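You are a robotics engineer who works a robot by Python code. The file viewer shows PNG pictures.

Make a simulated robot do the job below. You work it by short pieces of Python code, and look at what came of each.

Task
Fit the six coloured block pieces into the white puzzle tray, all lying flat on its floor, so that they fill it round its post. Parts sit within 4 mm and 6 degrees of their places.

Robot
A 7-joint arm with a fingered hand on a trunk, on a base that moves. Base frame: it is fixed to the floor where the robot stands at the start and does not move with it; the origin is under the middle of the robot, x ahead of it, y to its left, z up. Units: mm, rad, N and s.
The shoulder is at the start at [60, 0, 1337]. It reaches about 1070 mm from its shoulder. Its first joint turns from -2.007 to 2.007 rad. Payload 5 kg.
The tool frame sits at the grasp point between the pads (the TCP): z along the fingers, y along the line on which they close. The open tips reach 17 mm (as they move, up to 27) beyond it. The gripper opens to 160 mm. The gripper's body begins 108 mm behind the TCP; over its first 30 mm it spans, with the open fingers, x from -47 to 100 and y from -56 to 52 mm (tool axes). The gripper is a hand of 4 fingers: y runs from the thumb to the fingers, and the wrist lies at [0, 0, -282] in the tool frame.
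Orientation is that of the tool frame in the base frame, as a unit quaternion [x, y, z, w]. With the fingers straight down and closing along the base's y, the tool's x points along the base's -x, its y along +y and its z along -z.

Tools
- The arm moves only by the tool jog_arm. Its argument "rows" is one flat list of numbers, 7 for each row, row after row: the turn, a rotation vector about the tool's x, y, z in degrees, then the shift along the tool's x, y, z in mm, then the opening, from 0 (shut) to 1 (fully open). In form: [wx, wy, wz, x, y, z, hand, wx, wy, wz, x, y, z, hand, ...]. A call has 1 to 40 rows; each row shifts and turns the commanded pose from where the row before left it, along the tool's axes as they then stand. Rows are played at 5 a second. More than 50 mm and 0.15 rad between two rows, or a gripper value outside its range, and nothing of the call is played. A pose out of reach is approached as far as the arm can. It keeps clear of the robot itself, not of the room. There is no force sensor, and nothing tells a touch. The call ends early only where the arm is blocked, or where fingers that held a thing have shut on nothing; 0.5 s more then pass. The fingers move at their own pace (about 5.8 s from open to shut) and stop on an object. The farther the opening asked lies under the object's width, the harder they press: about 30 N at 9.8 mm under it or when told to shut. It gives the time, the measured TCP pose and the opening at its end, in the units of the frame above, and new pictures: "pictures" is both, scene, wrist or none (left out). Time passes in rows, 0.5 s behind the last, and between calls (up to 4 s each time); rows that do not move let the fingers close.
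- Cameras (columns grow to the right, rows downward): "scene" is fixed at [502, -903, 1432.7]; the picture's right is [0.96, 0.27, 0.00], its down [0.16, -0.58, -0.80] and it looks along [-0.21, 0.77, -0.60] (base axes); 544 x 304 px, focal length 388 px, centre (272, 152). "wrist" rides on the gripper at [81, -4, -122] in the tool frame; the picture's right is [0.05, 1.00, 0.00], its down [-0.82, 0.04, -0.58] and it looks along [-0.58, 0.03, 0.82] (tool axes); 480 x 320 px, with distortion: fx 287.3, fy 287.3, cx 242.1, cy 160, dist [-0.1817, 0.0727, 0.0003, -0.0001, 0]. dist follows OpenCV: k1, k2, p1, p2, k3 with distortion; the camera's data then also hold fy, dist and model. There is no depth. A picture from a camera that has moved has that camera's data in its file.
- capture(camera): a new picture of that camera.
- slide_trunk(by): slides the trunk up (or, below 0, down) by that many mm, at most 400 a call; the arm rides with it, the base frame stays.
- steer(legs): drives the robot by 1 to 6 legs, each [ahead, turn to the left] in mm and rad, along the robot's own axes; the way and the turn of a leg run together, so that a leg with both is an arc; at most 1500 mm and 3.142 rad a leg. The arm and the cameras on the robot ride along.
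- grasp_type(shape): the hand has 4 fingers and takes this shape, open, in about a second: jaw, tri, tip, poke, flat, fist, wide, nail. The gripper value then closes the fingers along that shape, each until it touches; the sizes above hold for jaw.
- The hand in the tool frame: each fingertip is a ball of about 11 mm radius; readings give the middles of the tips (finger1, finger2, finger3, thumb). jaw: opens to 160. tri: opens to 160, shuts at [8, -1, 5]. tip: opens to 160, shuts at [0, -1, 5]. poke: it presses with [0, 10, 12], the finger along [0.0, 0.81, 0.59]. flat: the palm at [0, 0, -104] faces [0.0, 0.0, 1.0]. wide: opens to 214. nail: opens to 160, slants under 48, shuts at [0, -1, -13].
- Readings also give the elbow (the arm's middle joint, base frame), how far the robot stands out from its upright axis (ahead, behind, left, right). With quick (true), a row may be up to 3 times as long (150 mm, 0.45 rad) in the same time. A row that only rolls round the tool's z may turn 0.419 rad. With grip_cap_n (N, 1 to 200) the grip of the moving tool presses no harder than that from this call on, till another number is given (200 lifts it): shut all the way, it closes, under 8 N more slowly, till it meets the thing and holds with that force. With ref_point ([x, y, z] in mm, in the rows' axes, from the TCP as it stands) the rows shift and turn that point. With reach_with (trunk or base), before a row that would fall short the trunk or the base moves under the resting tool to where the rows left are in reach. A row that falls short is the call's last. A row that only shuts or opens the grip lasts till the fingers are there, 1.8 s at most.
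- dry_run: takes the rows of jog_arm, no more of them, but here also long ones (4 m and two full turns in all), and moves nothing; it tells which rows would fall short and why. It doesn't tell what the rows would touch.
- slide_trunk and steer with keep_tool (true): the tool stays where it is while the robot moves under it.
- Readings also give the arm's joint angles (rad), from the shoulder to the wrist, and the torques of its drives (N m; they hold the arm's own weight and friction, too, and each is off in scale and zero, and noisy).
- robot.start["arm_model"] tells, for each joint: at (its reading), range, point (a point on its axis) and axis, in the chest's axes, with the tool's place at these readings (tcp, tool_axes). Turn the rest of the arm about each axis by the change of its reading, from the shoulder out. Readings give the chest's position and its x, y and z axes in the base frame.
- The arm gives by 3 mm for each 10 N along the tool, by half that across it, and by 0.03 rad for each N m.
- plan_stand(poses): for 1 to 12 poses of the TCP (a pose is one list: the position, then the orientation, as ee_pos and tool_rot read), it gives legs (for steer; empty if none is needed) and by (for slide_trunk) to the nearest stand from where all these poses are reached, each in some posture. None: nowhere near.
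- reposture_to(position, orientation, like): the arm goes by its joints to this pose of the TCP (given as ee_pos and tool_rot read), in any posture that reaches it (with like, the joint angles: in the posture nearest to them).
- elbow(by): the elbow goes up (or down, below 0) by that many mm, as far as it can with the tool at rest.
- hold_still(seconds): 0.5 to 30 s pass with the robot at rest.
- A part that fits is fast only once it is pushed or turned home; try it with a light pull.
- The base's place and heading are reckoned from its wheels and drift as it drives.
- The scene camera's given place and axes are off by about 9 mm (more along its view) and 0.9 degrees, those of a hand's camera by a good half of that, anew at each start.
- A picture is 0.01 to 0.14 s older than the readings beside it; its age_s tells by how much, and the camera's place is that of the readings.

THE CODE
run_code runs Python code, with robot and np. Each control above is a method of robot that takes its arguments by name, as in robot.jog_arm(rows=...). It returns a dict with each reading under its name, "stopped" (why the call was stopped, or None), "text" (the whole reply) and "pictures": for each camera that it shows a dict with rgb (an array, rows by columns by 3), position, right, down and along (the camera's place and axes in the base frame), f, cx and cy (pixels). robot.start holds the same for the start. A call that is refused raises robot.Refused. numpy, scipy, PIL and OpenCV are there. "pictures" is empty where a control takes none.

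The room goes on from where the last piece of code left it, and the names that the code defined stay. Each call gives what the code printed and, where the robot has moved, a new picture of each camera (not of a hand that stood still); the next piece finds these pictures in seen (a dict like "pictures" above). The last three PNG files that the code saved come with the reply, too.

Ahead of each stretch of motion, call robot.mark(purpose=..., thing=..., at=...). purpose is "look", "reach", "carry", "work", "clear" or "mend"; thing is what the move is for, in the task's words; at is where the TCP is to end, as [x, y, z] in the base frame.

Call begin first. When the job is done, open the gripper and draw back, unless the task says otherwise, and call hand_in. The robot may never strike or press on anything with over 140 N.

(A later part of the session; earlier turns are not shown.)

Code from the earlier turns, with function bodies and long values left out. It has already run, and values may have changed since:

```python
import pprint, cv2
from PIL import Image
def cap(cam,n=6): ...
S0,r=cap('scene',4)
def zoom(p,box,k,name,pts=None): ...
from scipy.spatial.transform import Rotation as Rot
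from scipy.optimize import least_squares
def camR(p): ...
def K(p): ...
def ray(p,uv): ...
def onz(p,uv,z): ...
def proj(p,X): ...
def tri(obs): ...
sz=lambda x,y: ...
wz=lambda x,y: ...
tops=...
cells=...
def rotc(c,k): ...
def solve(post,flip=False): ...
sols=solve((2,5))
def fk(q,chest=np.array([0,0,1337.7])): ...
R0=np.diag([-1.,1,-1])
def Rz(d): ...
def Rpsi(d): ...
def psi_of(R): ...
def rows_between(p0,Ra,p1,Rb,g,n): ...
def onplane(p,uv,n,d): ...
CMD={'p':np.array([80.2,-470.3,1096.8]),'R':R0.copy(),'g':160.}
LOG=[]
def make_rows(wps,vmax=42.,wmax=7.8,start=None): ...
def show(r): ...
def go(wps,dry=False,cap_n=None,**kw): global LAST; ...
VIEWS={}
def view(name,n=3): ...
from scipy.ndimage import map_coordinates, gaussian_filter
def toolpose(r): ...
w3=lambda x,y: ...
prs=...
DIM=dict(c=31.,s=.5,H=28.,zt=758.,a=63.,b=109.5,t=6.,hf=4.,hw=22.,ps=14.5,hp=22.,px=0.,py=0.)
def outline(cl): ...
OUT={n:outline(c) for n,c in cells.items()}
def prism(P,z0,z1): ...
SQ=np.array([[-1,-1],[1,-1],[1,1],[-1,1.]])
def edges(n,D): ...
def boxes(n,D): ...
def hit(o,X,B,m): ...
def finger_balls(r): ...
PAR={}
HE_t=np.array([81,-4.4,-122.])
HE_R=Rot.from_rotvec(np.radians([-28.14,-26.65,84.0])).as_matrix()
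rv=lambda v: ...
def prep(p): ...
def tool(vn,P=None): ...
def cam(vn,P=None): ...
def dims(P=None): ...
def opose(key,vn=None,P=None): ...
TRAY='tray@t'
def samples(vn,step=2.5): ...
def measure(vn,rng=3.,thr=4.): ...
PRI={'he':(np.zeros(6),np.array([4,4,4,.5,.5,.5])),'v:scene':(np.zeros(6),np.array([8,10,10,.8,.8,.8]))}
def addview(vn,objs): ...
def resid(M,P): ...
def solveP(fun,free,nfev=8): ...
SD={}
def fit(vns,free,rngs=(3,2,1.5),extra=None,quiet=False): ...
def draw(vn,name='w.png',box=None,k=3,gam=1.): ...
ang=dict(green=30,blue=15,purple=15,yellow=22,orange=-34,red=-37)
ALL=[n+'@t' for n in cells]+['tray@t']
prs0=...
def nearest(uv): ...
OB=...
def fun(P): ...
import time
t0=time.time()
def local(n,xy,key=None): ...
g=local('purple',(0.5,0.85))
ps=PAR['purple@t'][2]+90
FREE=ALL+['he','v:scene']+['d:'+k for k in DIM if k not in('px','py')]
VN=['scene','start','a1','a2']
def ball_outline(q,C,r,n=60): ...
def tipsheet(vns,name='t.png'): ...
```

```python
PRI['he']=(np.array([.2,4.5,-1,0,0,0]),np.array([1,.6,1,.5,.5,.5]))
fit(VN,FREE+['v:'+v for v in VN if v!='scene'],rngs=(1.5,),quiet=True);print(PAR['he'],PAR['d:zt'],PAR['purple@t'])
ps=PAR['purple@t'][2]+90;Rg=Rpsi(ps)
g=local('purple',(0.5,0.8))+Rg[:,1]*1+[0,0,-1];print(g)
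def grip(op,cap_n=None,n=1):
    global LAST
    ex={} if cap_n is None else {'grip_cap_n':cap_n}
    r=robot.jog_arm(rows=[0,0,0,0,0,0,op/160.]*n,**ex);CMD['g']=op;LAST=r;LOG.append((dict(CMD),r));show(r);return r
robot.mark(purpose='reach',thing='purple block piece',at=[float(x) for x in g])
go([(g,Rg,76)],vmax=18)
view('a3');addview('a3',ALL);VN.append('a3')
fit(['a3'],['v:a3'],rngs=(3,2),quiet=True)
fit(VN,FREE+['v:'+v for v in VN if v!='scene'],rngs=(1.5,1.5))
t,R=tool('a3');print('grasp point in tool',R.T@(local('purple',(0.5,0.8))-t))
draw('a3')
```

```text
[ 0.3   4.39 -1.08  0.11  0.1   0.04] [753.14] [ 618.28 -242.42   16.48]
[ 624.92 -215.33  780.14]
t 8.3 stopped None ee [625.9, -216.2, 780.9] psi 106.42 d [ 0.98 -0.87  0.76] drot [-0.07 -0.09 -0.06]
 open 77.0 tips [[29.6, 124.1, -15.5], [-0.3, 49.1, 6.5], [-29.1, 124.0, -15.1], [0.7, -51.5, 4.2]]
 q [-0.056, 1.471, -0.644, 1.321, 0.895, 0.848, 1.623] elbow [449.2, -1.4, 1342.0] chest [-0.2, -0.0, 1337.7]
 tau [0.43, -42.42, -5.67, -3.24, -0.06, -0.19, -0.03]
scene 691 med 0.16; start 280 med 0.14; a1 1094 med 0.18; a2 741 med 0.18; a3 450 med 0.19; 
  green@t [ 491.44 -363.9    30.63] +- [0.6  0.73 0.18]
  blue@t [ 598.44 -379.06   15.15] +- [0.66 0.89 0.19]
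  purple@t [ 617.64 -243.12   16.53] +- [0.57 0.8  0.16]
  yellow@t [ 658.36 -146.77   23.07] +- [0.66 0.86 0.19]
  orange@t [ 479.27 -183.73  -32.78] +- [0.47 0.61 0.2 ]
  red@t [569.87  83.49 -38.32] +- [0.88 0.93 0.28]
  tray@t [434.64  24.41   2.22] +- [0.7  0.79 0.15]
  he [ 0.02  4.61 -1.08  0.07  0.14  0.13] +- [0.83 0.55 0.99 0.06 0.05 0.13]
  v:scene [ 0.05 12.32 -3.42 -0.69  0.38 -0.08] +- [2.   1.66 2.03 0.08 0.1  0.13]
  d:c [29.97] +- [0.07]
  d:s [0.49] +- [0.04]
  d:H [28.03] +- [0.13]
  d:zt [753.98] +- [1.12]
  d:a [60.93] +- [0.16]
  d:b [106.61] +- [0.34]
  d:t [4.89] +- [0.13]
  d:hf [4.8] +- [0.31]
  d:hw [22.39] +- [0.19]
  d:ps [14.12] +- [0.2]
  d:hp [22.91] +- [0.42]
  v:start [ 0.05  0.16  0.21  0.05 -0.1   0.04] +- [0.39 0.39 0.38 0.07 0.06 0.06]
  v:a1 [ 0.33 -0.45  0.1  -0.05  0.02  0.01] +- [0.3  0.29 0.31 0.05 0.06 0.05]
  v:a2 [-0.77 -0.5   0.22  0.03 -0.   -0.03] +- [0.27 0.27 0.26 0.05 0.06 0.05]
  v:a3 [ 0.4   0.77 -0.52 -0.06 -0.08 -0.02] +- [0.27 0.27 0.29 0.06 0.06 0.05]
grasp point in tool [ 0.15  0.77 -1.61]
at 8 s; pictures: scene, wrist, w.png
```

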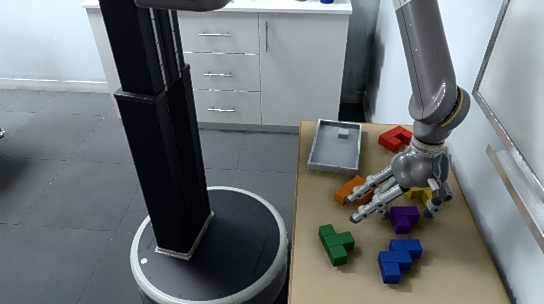

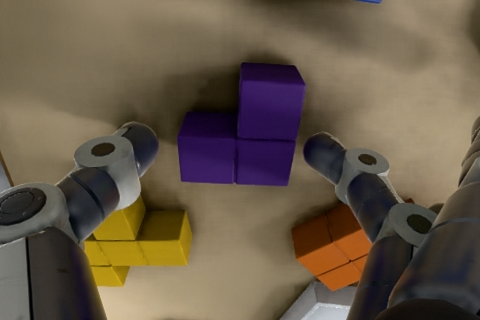

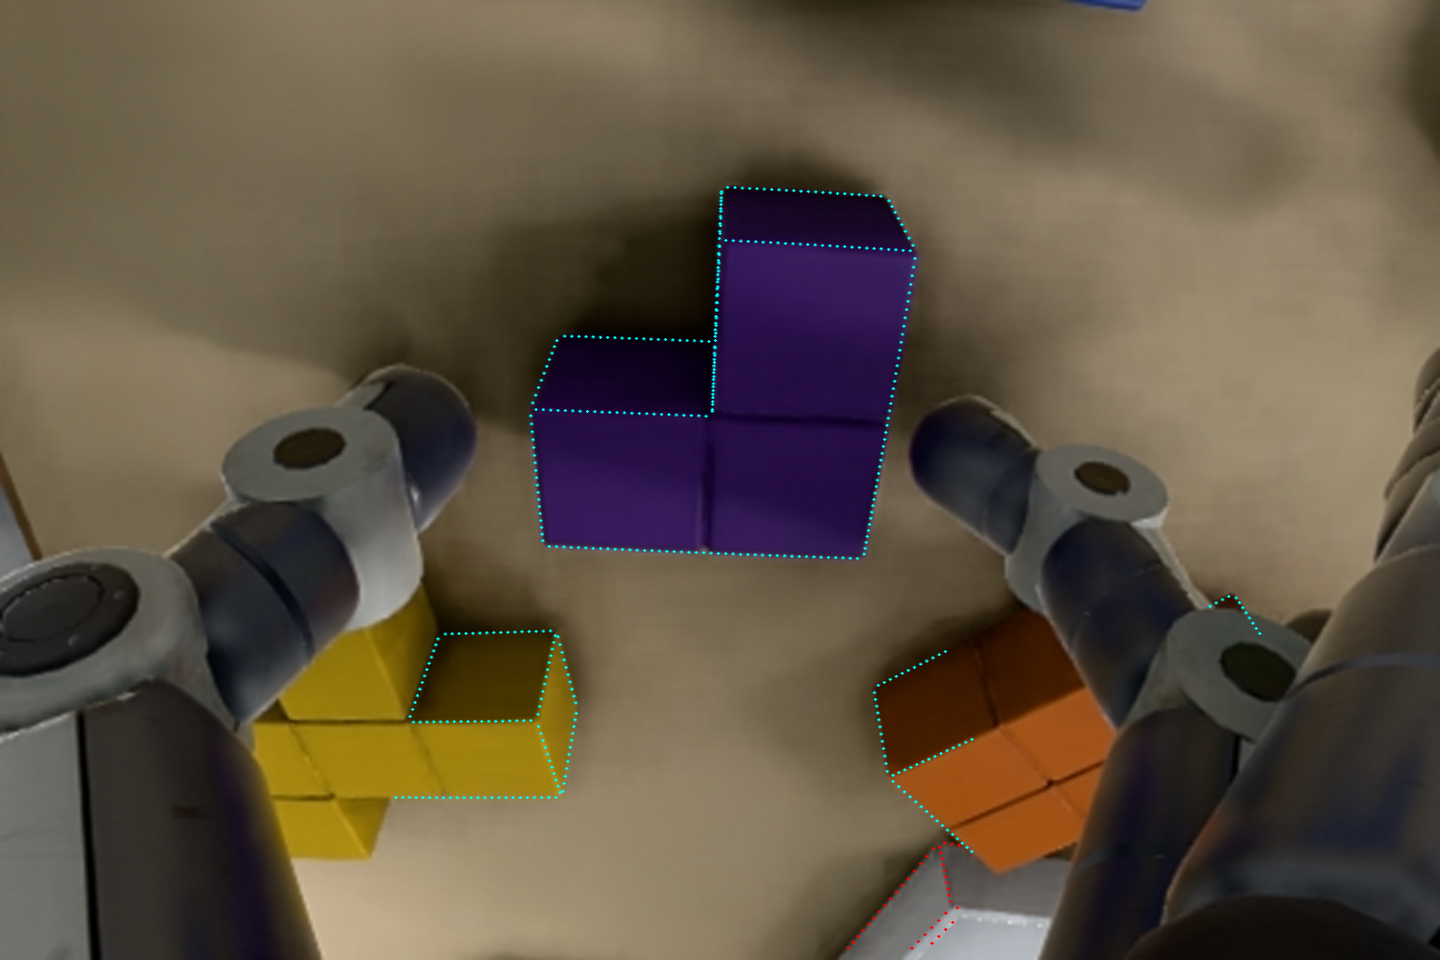

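```python
grip(48,cap_n=18)
def inhand(n,vn,frm,key=None):
    key=key or n+'@h';t,R=tool(vn);R=R@R0;to,Ro=opose(frm,vn);Q=R.T@Ro
    yaw=np.degrees(np.arctan2(Q[1,0],Q[0,0]));tl=np.degrees(Rot.from_matrix(Q@Rz(-yaw)).as_rotvec())
    PAR[key]=np.r_[R.T@(to-t),tl[:2],yaw];return key
NOW=[k for k in ALL if k!='purple@t']
inhand('purple','a3','purple@t');print(PAR['purple@h'])
view('a4');addview('a4',NOW+['purple@h']);fit(['a4'],['purple@h','v:a4'],rngs=(5,3,1.5))
robot.mark(purpose='carry',thing='purple block piece',at=[398,-52,794])
go([(CMD['p']+[0,0,42],CMD['R'],48)],vmax=16)
view('a5');addview('a5',NOW+['purple@h']);fit(['a5'],['purple@h','v:a5'],rngs=(5,3,1.5));draw('a5')
```

```text
t 9.6 stopped None ee [625.9, -216.1, 780.5] psi 106.42 d [ 0.98 -0.77  0.36] drot [-0.07 -0.09 -0.06]
 open 53.7 tips [[30.1, 109.8, -3.4], [0.4, 36.0, 6.4], [-29.6, 110.2, -3.5], [0.1, -40.3, 4.2]]
 q [-0.056, 1.471, -0.644, 1.321, 0.897, 0.846, 1.623] elbow [449.2, -1.4, 1342.0] chest [-0.1, -0.0, 1337.7]
 tau [0.38, -44.62, -6.12, -3.3, -0.22, -0.09, -0.09]
[-24.12  15.76 -26.43   0.16  -0.12 -89.81]
a4 315 med 0.20; 
  purple@h [-24.45  12.73 -25.5   -0.62   0.1  -90.64] +- [0.13 0.09 0.23 0.24 0.24 0.21]
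  v:a4 [ 0.49  0.45 -0.31 -0.03 -0.08 -0.07] +- [0.14 0.23 0.21 0.07 0.06 0.07]
t 11.1 stopped None ee [626.0, -214.4, 821.2] psi 106.42 d [ 1.08  0.93 -0.94] drot [-0.07 -0.09 -0.06]
 open 53.7 tips [[29.9, 93.8, 3.9], [0.4, 36.0, 6.4], [-30.2, 94.0, 3.9], [0.1, -40.3, 4.2]]
 q [-0.079, 1.382, -0.665, 1.4, 0.862, 0.876, 1.606] elbow [447.5, 7.1, 1378.9] chest [-0.1, -0.0, 1337.7]
 tau [-0.05, -44.07, -6.36, -3.7, -0.29, -0.04, 0.06]
a5 424 med 0.15; 
  purple@h [-24.4   13.11 -25.37   0.03   0.93 -90.12] +- [0.13 0.1  0.25 0.24 0.49 0.16]
  v:a5 [-0.24 -0.29 -0.28  0.03 -0.06  0.04] +- [0.15 0.12 0.14 0.04 0.06 0.03]
at 11 s; pictures: scene, wrist, w.png
```

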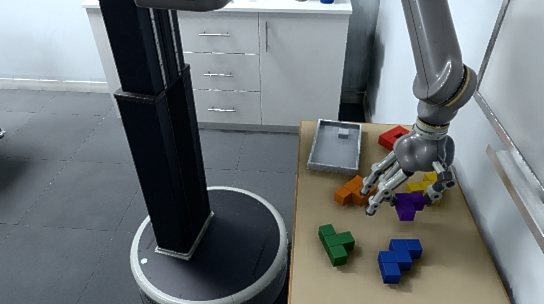

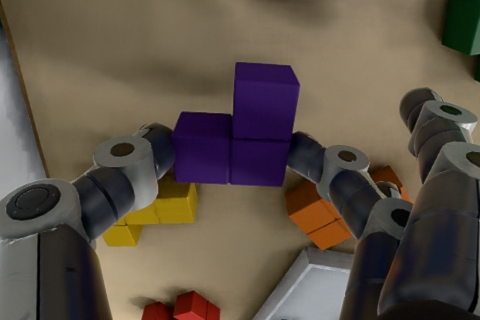

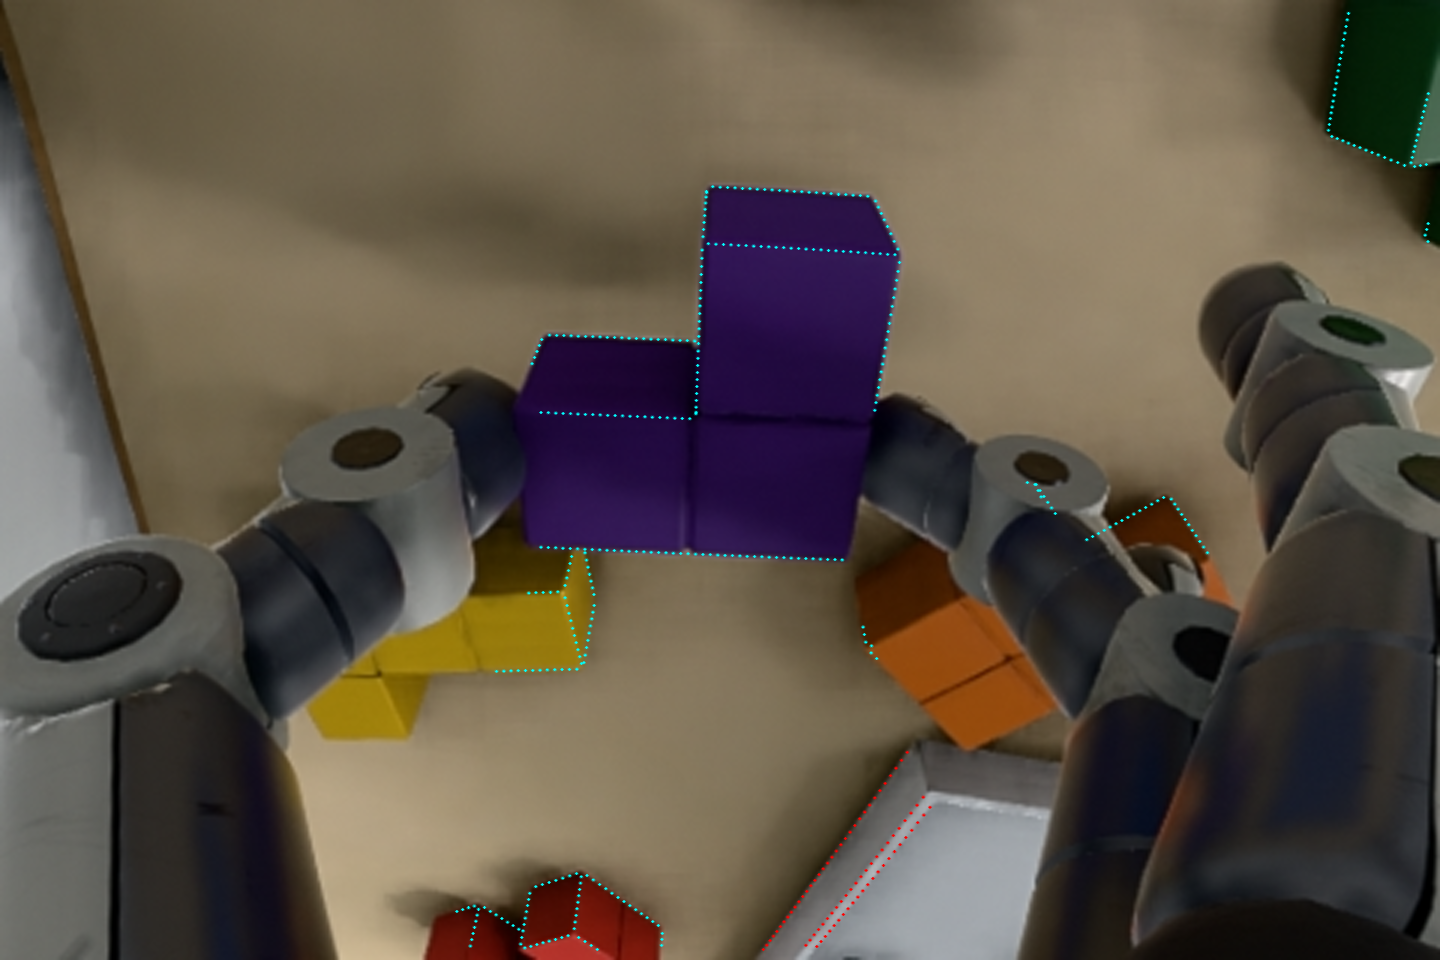

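```python
SOL=sols[0]
def nominal(n):
    _,_,k,i,j=SOL[n];c=dims()['c'];return np.array([(i-1.5)*c,(j-3)*c,90.*k])
def target(n,off,h,key=None,level=True):
    v=PAR[key or n+'@h'];tt,Rt=opose(TRAY);nm=nominal(n)
    to=tt+Rt@[nm[0]+off[0],nm[1]+off[1],dims()['hf']+h];Ro=Rt@Rz(nm[2])
    Q=(rv([v[3],v[4],0]) if level else np.eye(3))@Rz(v[5]);Rh=Ro@Q.T
    return to-Rh@v[:3],Rh@R0
def corrected(vn,t,R):
    tm,Rm=tool(vn);c=VIEWS[vn]['cmd'];return t+c['p']-tm,R@Rm.T@c['R']
def report(n,vn,key=None):
    to,Ro=opose(key or n+'@h',vn);tt,Rt=opose(VIEWS[vn].get('tray',TRAY));nm=nominal(n);D=dims()
    V=np.c_[OUT[n][0]*D['c'],np.zeros(len(OUT[n][0]))]
    A=(V@Ro.T+to-tt)@Rt-[0,0,D['hf']];B=V@Rz(nm[2]).T+[nm[0],nm[1],0]
    print(n,'off its place',(A-B).mean(0),'rot',np.degrees(Rot.from_matrix(Rt.T@Ro@Rz(-nm[2])).as_rotvec()),'min',(A-B).min(0),'max',(A-B).max(0))
t,R=target('purple',(0,0),27,level=False);print(t,psi_of(R))
go([(t+[0,0,16],R,48),(t,R,48,14)],vmax=32)
view('a6');addview('a6',NOW+['purple@h']);draw('a6','w0.png')
PRI['v:a6'][1][:]*=3
fit(['a6'],['purple@h','v:a6'],rngs=(4,3,1.5));draw('a6');report('purple','a6')
```

```text
[398.23 -53.92 811.15] -177.66285250068634
t 14.1 stopped None ee [398.8, -54.5, 812.0] psi -177.82 d [ 0.57 -0.58  0.85] drot [-0.    0.11 -0.16]
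 open 53.6 tips [[29.9, 93.8, 3.9], [0.4, 36.0, 6.4], [-30.2, 94.0, 3.9], [0.1, -40.3, 4.2]]
 q [0.386, 1.089, 0.204, 2.21, 0.958, -0.267, 0.433] elbow [394.9, -126.5, 1477.2] chest [-0.0, -0.1, 1337.3]
 tau [0.75, -33.66, 2.6, 0.66, -0.19, -0.04, -0.03]
a6 500 med 0.25; 
  purple@h [-24.47  13.16 -25.25   0.04   0.41 -90.09] +- [0.14 0.12 0.27 0.28 0.62 0.17]
  v:a6 [ 0.94 -0.21  0.23  0.29 -0.49 -0.36] +- [0.19 0.16 0.26 0.13 0.14 0.05]
purple off its place [ 1.69 -1.74 27.78] rot [ 0.29 -0.79 -0.55] min [ 1.4  -2.02 27.21] max [ 1.98 -1.45 28.19]
at 14 s; pictures: scene, wrist, w0.png, w.png
```

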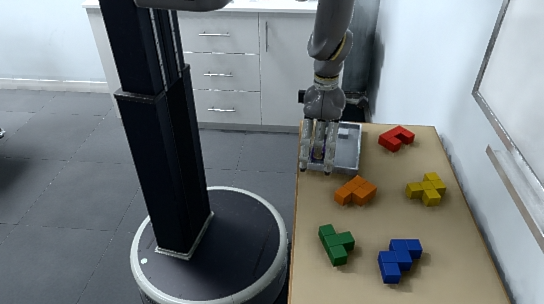

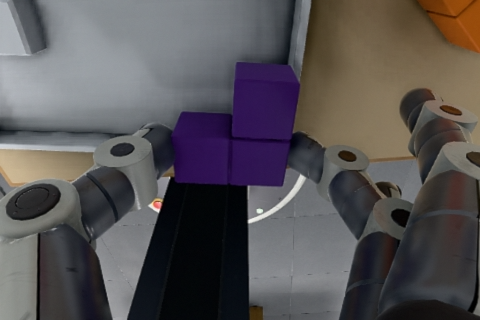

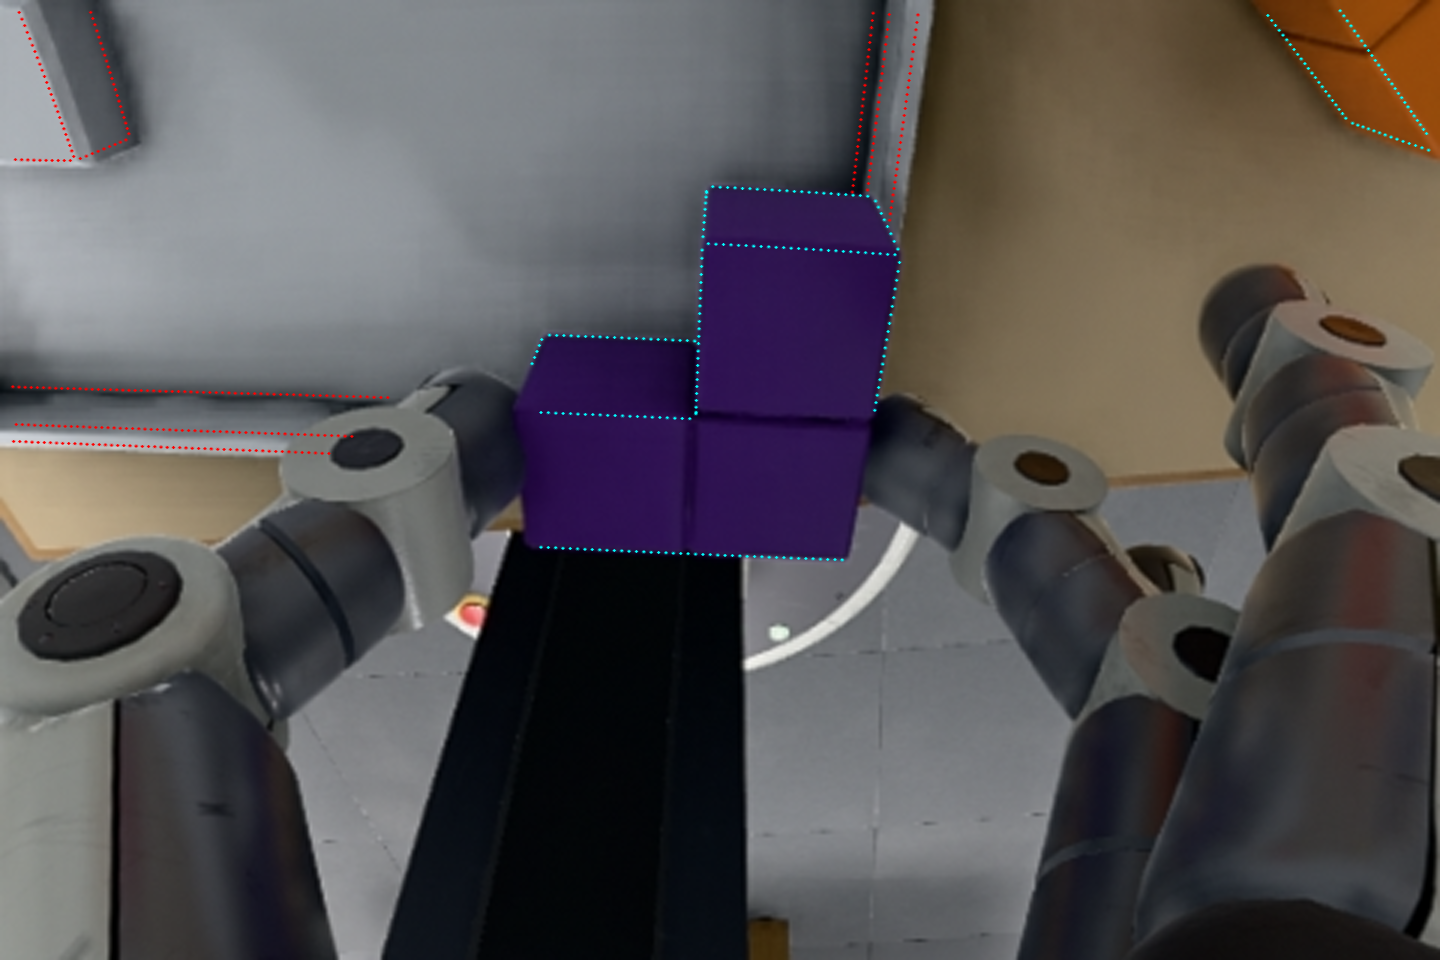

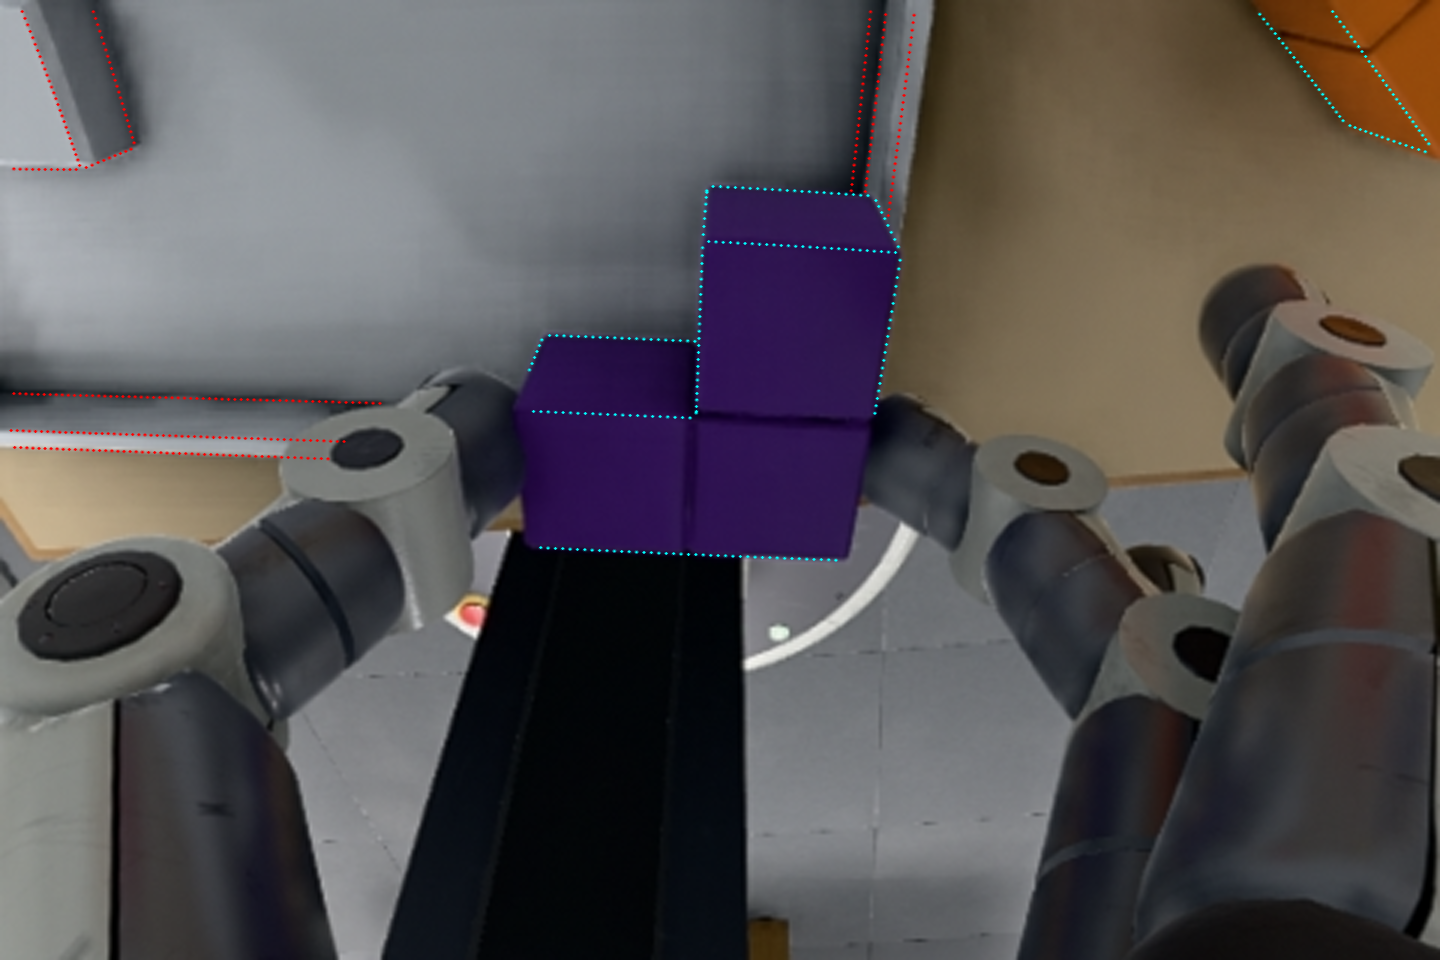

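```python
zoom(VIEWS['a6'],(260,0,340,80),12,'z1.png');zoom(VIEWS['a6'],(0,0,160,190),6,'z2.png');zoom(VIEWS['a6'],(400,0,480,70),12,'z3.png')
print(VIEWS['a6']['rgb'][10,284:316].mean(1))
print(VIEWS['a6']['rgb'][120:155,40].mean(1))
```

```text
[ 69.44  67.56  63.22  55.56  49.22  42.    37.    33.44  28.22  25.22  41.11  78.22  83.67  85.44  90.89  94.56  94.33 112.89 121.56 122.11 123.78
 127.11 131.44 132.11 133.78 117.33  46.    31.44  35.22  36.67  37.    40.67]
[122.78 118.89 118.33 117.22 114.22 109.11 103.    91.89  83.78  74.67  67.11  46.33  56.11  71.67  81.33  84.22  98.78 104.56 108.78 110.33 115.78
 118.44 124.   124.56 140.   162.22 181.   180.67 182.22 191.67 127.   120.11 126.44 128.56 132.  ]
at 14 s; pictures: z1.png, z2.png, z3.png
```

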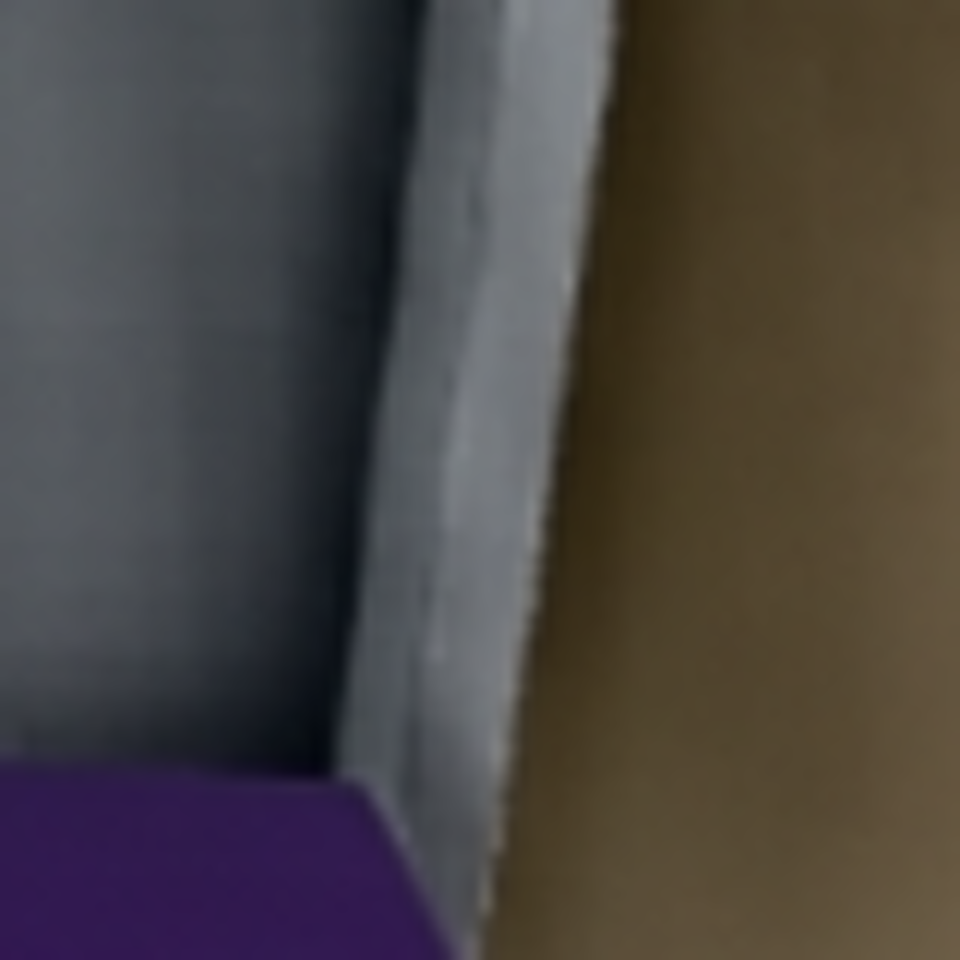

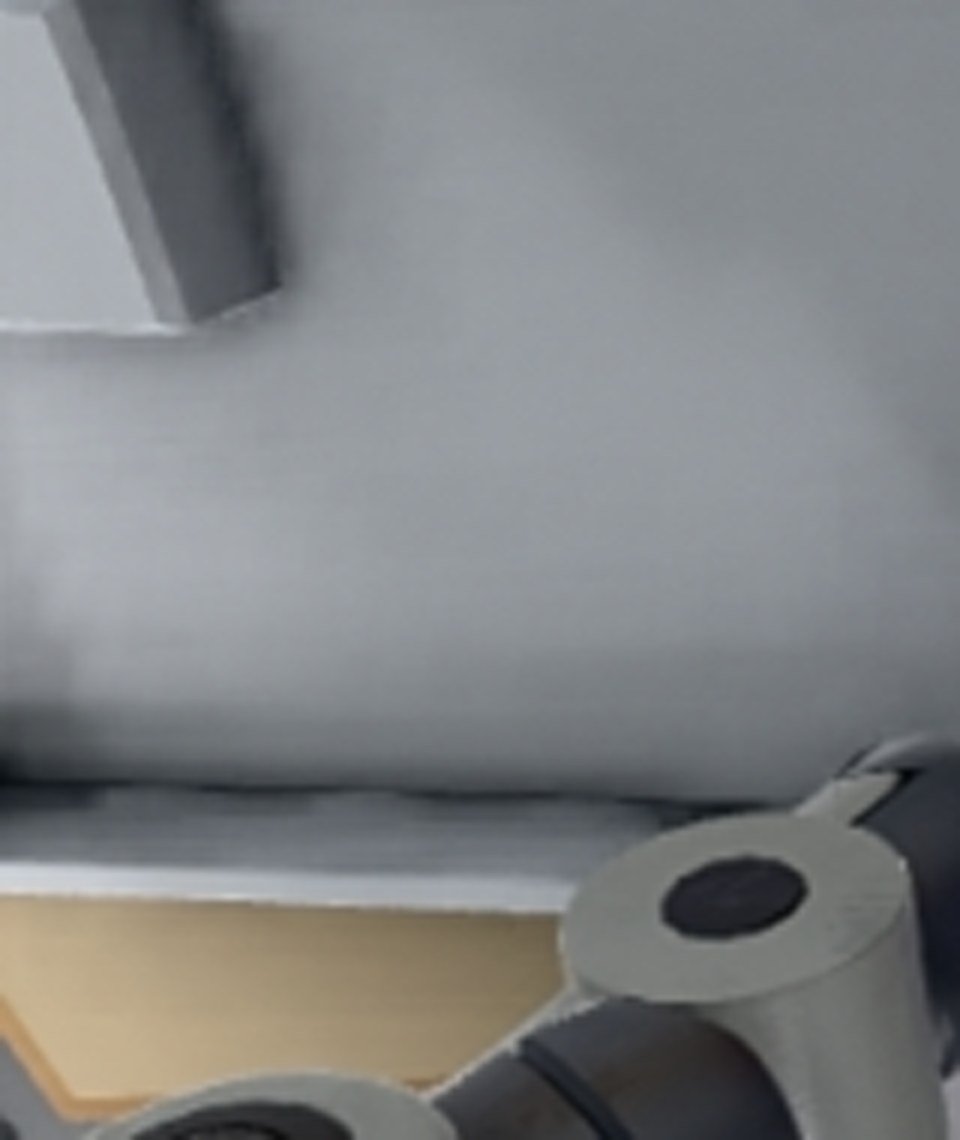

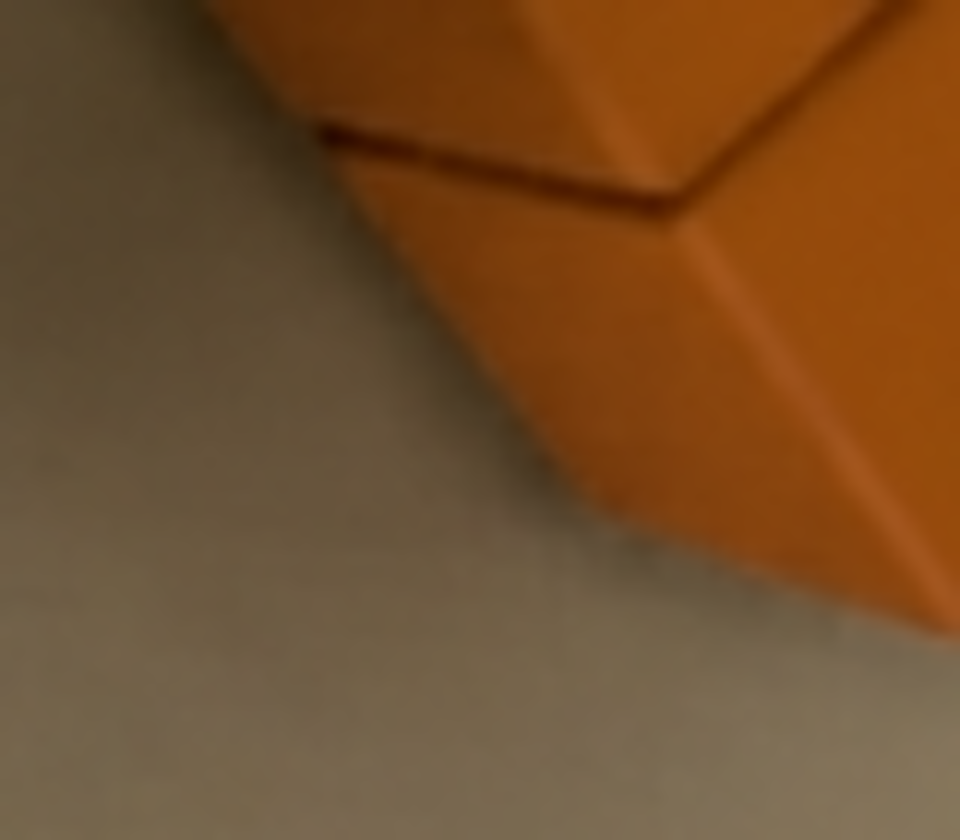

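```python
S1,_=cap('scene',3);VIEWS['scene1']=S1
for n in('orange','green','blue'):PAR[n+'@t1']=PAR[n+'@t'].copy()
addview('scene1',['orange@t1','green@t1','blue@t1']);fit(['scene1'],['orange@t1','green@t1','blue@t1'],rngs=(2,1.5),quiet=True)
for n in('orange','green','blue'):print(n,PAR[n+'@t1']-PAR[n+'@t'])
DIM['ch']=2.;DIM['cz']=3.
for k in('ch','cz'):PAR['d:'+k]=np.array([DIM[k]]);PRI['d:'+k]=(np.array([DIM[k]]),np.array([1.5]))
def edges(n,D):
    if n=='tray':
        pc=[.5*D['c']+D['px'],2*D['c']+D['py']]
        return np.concatenate([prism(SQ*[D['a'],D['b']],D['hf'],D['hw']),prism(SQ*[D['a']+D['t'],D['b']+D['t']],0,D['hw']),prism(SQ*D['ps']+pc,D['hf'],D['hp']),prism(SQ*(D['ps']-D['ch'])+pc,0,D['hp']+D['cz'])[:4]])
    v,inn=OUT[n];return prism(v*D['c']+inn*D['s'],0,D['H'])
_boxes=boxes
def boxes(n,D):
    B=_boxes(n,D)
    if n=='tray':
        x=.5*D['c']+D['px'];y=2*D['c']+D['py'];s=D['ps']-D['ch'];B=B+[([x-s,y-s,0],[x+s,y+s,D['hp']+D['cz']])]
    return B
z1=lambda x,y:np.array([260+(x+.5)/12-.5,(y+.5)/12-.5]);z2=lambda x,y:np.array([(x+.5)/6-.5,(y+.5)/6-.5])
HINT=[('a6',4,(294.5,10)),('a6',4,z1(335,760)),('a6',0,(300.7,10)),('a6',0,z1(422,650)),('a6',12,(309.4,10)),('a6',12,z1(487,900)),
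('a6',7,(40,132)),('a6',3,(40,144.4)),('a6',15,(40,149.6)),('a6',15,z2(550,913)),('a6',15,z2(10,892)),
('a6',36,z2(45,15)),('a6',36,z2(158,322)),('a6',24,z2(78,5)),('a6',24,z2(192,322)),('a6',28,z2(283,285)),('a6',28,z2(195,5)),('a6',39,z2(80,321)),('a6',27,z2(100,333)),('a6',32,z2(240,305)),('a6',37,z2(20,14))]
def hintres(P,H=None,key='tray@t'):
    o=[];E0=edges('tray',dims(P));cs={}
    for vn,i,uv in (H or HINT):
        if vn not in cs:cs[vn]=cam(vn,P)
        q=cs[vn];t,R=opose(key,vn,P);e=E0[i]@R.T+t-q['position'];n=np.cross(e[0],e[1]);o.append(ray(q,uv)[0]@n/np.linalg.norm(n)*287)
    return np.array(o)/.15
for k in('a','b','t','hf','hw','ps','hp'):PRI['d:'+k][1][:]=3
PAR['v:a6'][:]=0;PRI['v:a6'][1][:]/=2
VIEWS['a6']['objs']=['tray@t','purple@h']
VN=['scene','start','a1','a2','a3','a6']
FREE=ALL+['he','v:scene']+['d:'+k for k in DIM if k not in('px','py')]
fit(VN,FREE+['purple@h']+['v:'+v for v in VN if v!='scene'],rngs=(1.5,1.5,1.5,1.5),extra=hintres);print(hintres(PAR)*.15)
VIEWS['a6']['objs']+=['orange@t']
draw('a6');draw('a1','w1.png',(240,180,360,300),8);draw('a2','w2.png',(230,220,390,320),7);report('purple','a6')
```

```text
orange [-0.31  0.04 -0.02]
green [ 0.07  0.06 -0.04]
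blue [-0.03 -0.16 -0.03]
scene 688 med 0.16; start 280 med 0.12; a1 1099 med 0.18; a2 739 med 0.17; a3 438 med 0.19; a6 486 med 0.18; 
  green@t [ 491.58 -364.86   30.59] +- [0.5  0.56 0.18]
  blue@t [ 598.59 -380.08   15.12] +- [0.59 0.74 0.18]
  purple@t [ 617.89 -244.15   16.48] +- [0.52 0.67 0.16]
  yellow@t [ 658.63 -147.85   23.03] +- [0.64 0.75 0.19]
  orange@t [ 479.56 -184.66  -32.81] +- [0.41 0.46 0.2 ]
  red@t [570.26  82.43 -38.37] +- [0.87 0.87 0.27]
  tray@t [435.16  22.46   2.21] +- [0.66 0.67 0.14]
  he [ 1.03  4.34 -1.09  0.04  0.13  0.17] +- [0.67 0.5  0.99 0.06 0.05 0.12]
  v:scene [-0.43 11.58 -3.15 -0.71  0.36 -0.12] +- [1.95 1.53 2.   0.08 0.1  0.13]
  d:c [29.97] +- [0.07]
  d:s [0.49] +- [0.04]
  d:H [28.09] +- [0.12]
  d:zt [753.99] +- [1.1]
  d:a [61.05] +- [0.15]
  d:b [106.13] +- [0.31]
  d:t [4.65] +- [0.05]
  d:hf [5.55] +- [0.22]
  d:hw [22.83] +- [0.19]
  d:ps [14.41] +- [0.08]
  d:hp [21.07] +- [0.24]
  d:ch [1.42] +- [0.09]
  d:cz [2.5] +- [0.15]
  purple@h [-25.47  12.91 -25.15   0.06   0.91 -90.09] +- [0.62 0.45 1.09 0.27 0.61 0.21]
  v:start [ 0.2   0.04  0.25  0.01 -0.13 -0.01] +- [0.38 0.38 0.38 0.07 0.06 0.06]
  v:a1 [ 0.44 -0.41  0.14 -0.08 -0.01  0.02] +- [0.3  0.28 0.31 0.05 0.06 0.05]
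  v:a2 [-0.98 -0.65  0.25  0.02  0.01 -0.01] +- [0.25 0.25 0.25 0.05 0.06 0.05]
  v:a3 [ 0.16  0.59 -0.48 -0.06 -0.09 -0.03] +- [0.25 0.26 0.27 0.06 0.06 0.05]
  v:a6 [ 0.39  0.92 -0.33 -0.19  0.01  0.06] +- [0.46 0.47 0.36 0.1  0.1  0.08]
[ 0.01 -0.46  0.24  0.03 -0.04  0.12  0.24 -0.01 -0.24 -0.04 -0.14  0.23  0.06  0.13  0.27  0.18 -0.14 -0.05  0.43  0.53  0.02]
purple off its place [ 1.5   1.47 26.32] rot [-0.18 -0.78 -0.12] min [ 1.44  1.41 25.82] max [ 1.57  1.53 26.83]
at 14 s; pictures: w.png, w1.png, w2.png
```

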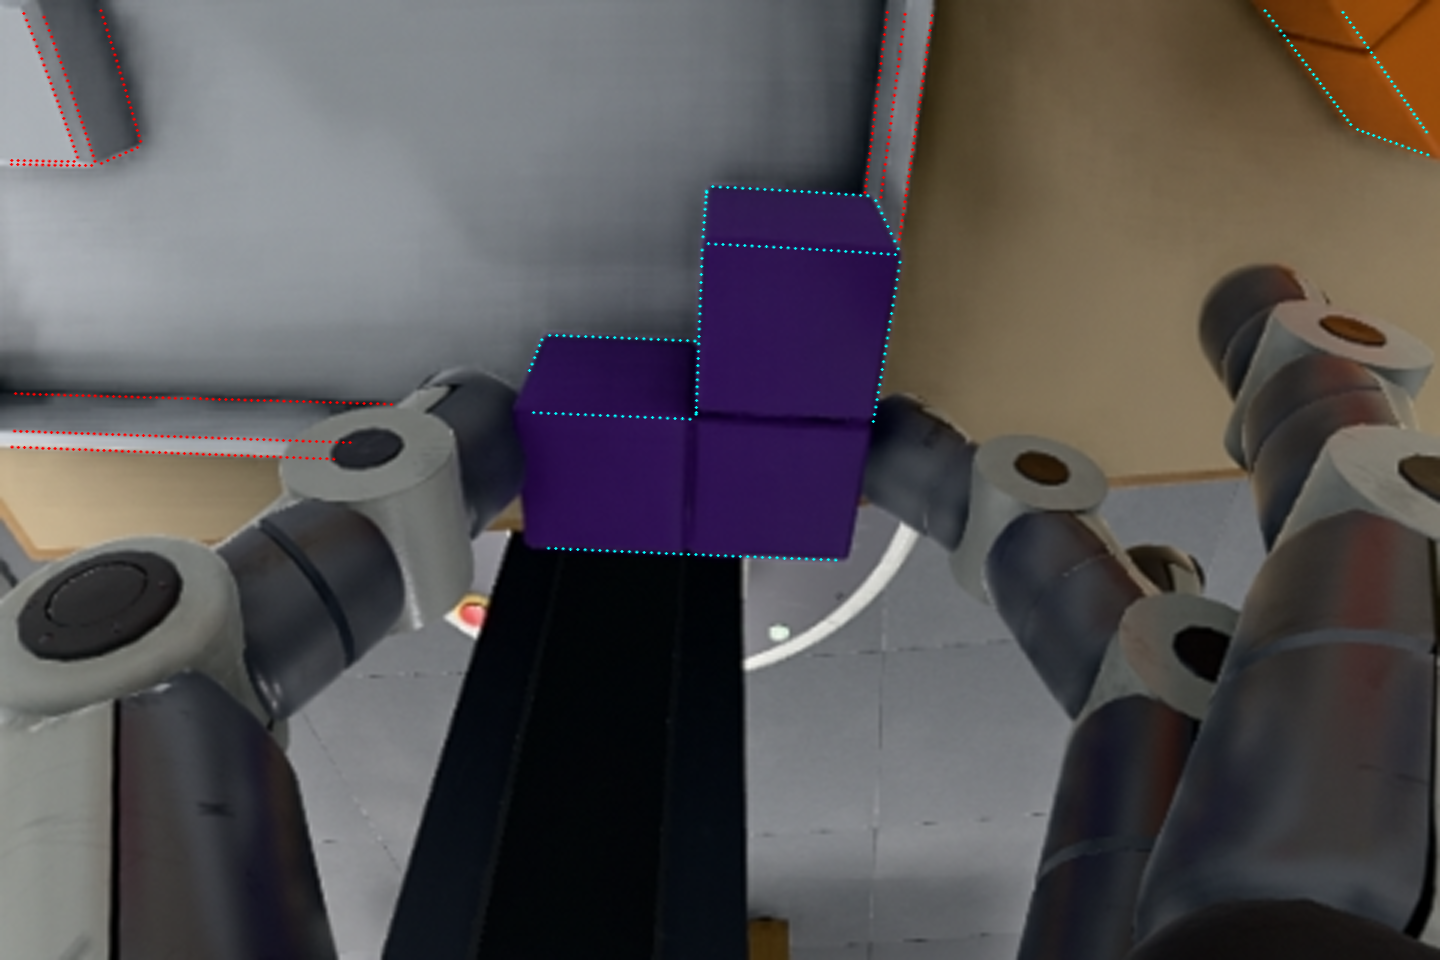

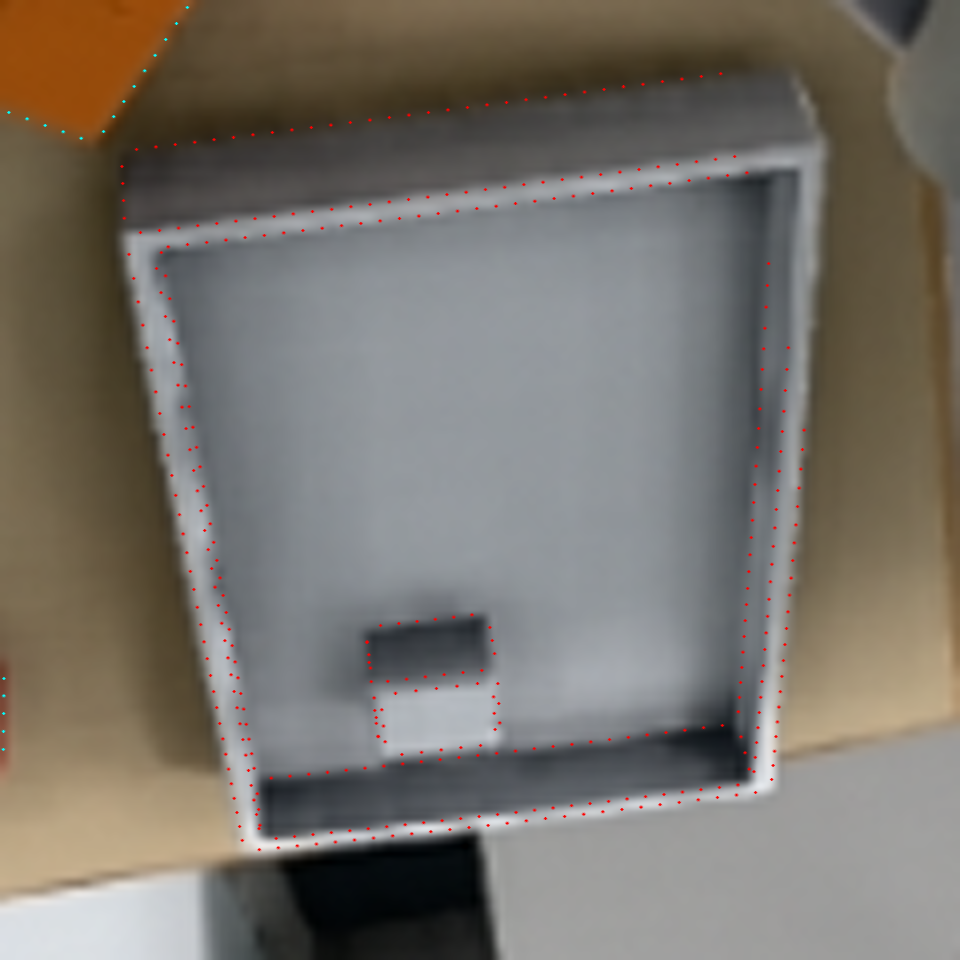

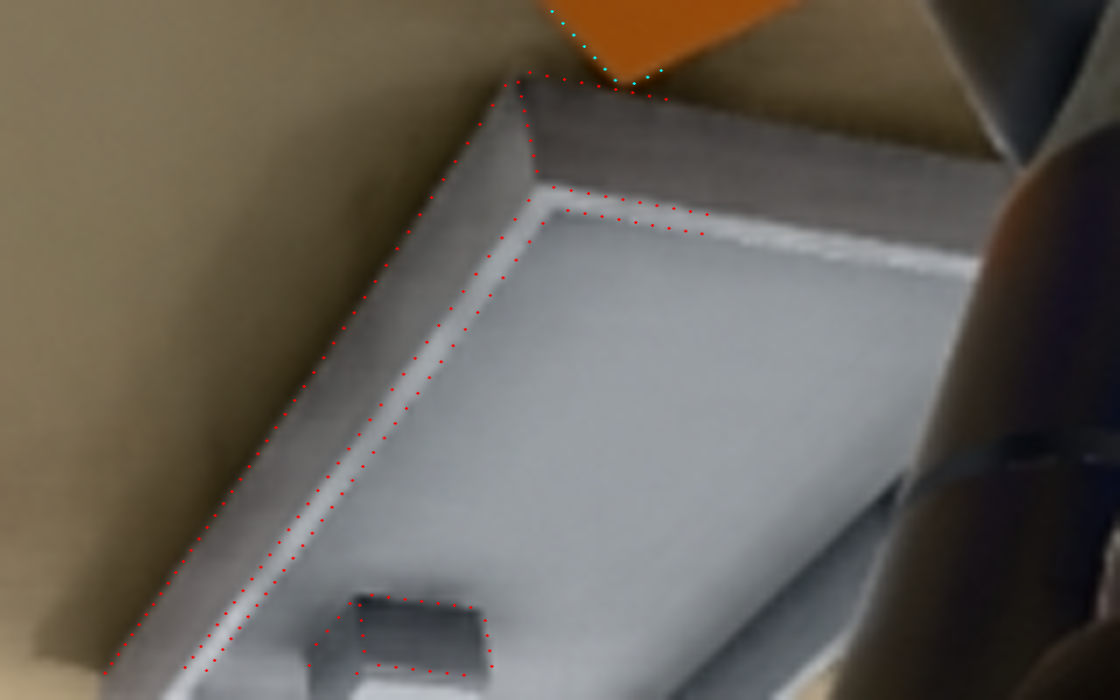

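```python
_cam=cam
PAR['kw']=np.zeros(6);PAR['ks']=np.zeros(4)
PRI['kw']=(np.zeros(6),np.array([3,3,3,1.,1.,.5]));PRI['ks']=(np.zeros(4),np.array([4,3,3,1.]))
def cam(vn,P=None):
    P=P or PAR;q=_cam(vn,P)
    if vn.startswith('scene'):
        k=P['ks'];q['f']+=k[0];q['cx']+=k[1];q['cy']+=k[2];q['dist']=np.array([k[3]*.01,0,0,0,0])
    else:
        k=P['kw'];q['f']+=k[0];q['fy']+=k[0]+k[5];q['cx']+=k[1];q['cy']+=k[2];q['dist']=q['dist']+[k[3]*.01,k[4]*.01,0,0,0]
    return q
for v in VN[1:]:PRI['v:'+v]=(np.zeros(6),np.array([.6,.6,.6,.12,.12,.12]))
z3=lambda x,y:np.array([400+(x+.5)/12-.5,(y+.5)/12-.5])
def automatch(vn,key,uv):
    best=(9e9,0)
    for s in samples(vn):
        if s['key']==key:
            d=np.linalg.norm(s['uv']-uv,axis=1);best=min(best,(d.min(),s['ei'][d.argmin()]))
    return best[1]
def hintres(P,H=None):
    o=[];D=dims(P);cs={};Es={}
    for vn,key,i,uv in (H or HINT):
        if vn not in cs:cs[vn]=cam(vn,P)
        if key not in Es:Es[key]=edges(key.split('@')[0],D)
        q=cs[vn];t,R=opose(key,vn,P);e=Es[key][i]@R.T+t-q['position'];n=np.cross(e[0],e[1]);o.append(ray(q,uv)[0]@n/np.linalg.norm(n)*287)
    return np.array(o)/.2
HINT=[(a,'tray@t',b,c) for a,b,c in HINT]
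for uv in(z3(320,140),z3(560,470),z3(670,205),z3(900,540),z3(800,595)):HINT.append(('a6','orange@t',automatch('a6','orange@t',uv),uv))
print([h[2] for h in HINT[-5:]])
fit(VN,FREE+['purple@h','kw','ks']+['v:'+v for v in VN if v!='scene'],rngs=(2,1.5,1.5,1.5),extra=hintres);print(hintres(PAR)*.2)
draw('a6');report('purple','a6')
```

```text
[np.int64(11), np.int64(11), np.int64(5), np.int64(5), np.int64(12)]
scene 688 med 0.16; start 280 med 0.13; a1 1099 med 0.18; a2 742 med 0.18; a3 437 med 0.18; a6 546 med 0.20; 
  green@t [ 491.37 -364.99   30.61] +- [0.55 0.72 0.2 ]
  blue@t [ 598.4  -380.36   15.08] +- [0.7  0.91 0.2 ]
  purple@t [ 617.72 -244.39   16.47] +- [0.68 0.78 0.18]
  yellow@t [ 658.56 -147.96   23.03] +- [0.86 0.85 0.21]
  orange@t [ 479.1  -184.76  -32.92] +- [0.49 0.51 0.21]
  red@t [569.99  82.57 -38.37] +- [1.11 1.1  0.29]
  tray@t [434.83  22.1    2.27] +- [0.81 0.87 0.16]
  he [ 0.74  4.29 -1.05  0.16  0.13  0.25] +- [0.77 0.53 0.99 0.1  0.19 0.16]
  v:scene [ 0.41  7.54  0.11 -0.43  0.41 -0.17] +- [2.34 4.35 4.14 0.33 0.24 0.28]
  d:c [30.01] +- [0.09]
  d:s [0.49] +- [0.04]
  d:H [28.12] +- [0.14]
  d:zt [753.88] +- [1.21]
  d:a [61.01] +- [0.21]
  d:b [106.21] +- [0.45]
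  d:t [4.65] +- [0.06]
  d:hf [5.72] +- [0.22]
  d:hw [23.06] +- [0.19]
  d:ps [14.37] +- [0.11]
  d:hp [21.33] +- [0.25]
  d:ch [1.39] +- [0.11]
  d:cz [2.55] +- [0.17]
  purple@h [-25.51  13.02 -25.19   0.07   1.03 -90.09] +- [0.68 0.5  1.12 0.28 0.62 0.22]
  kw [-0.82 -1.09  0.35  0.24 -0.01  0.02] +- [0.82 0.6  1.1  0.31 0.26 0.3 ]
  ks [ 1.73  0.41 -2.01  0.04] +- [2.34 2.07 2.23 0.83]
  v:start [ 0.21 -0.13  0.24 -0.04 -0.16 -0.08] +- [0.56 0.57 0.57 0.09 0.08 0.08]
  v:a1 [ 0.45 -0.13 -0.03 -0.08 -0.04 -0.01] +- [0.42 0.42 0.43 0.07 0.08 0.06]
  v:a2 [-1.01 -0.77  0.4   0.01 -0.01 -0.03] +- [0.36 0.36 0.34 0.07 0.08 0.06]
  v:a3 [ 0.11  0.41 -0.5  -0.04 -0.11 -0.06] +- [0.37 0.39 0.39 0.08 0.08 0.07]
  v:a6 [ 0.24  0.59 -0.09 -0.2  -0.03  0.18] +- [0.5  0.5  0.39 0.09 0.1  0.08]
[ 0.03 -0.38  0.19  0.04 -0.07  0.17  0.22 -0.02 -0.25 -0.07 -0.13  0.26  0.1   0.16  0.3   0.16 -0.15 -0.1   0.43  0.56  0.08 -0.09  0.2  -0.14
 -0.09  0.15]
purple off its place [ 1.68  1.58 26.44] rot [-0.21 -0.94 -0.06] min [ 1.64  1.55 25.84] max [ 1.72  1.61 27.04]
at 14 s; pictures: w.png
```

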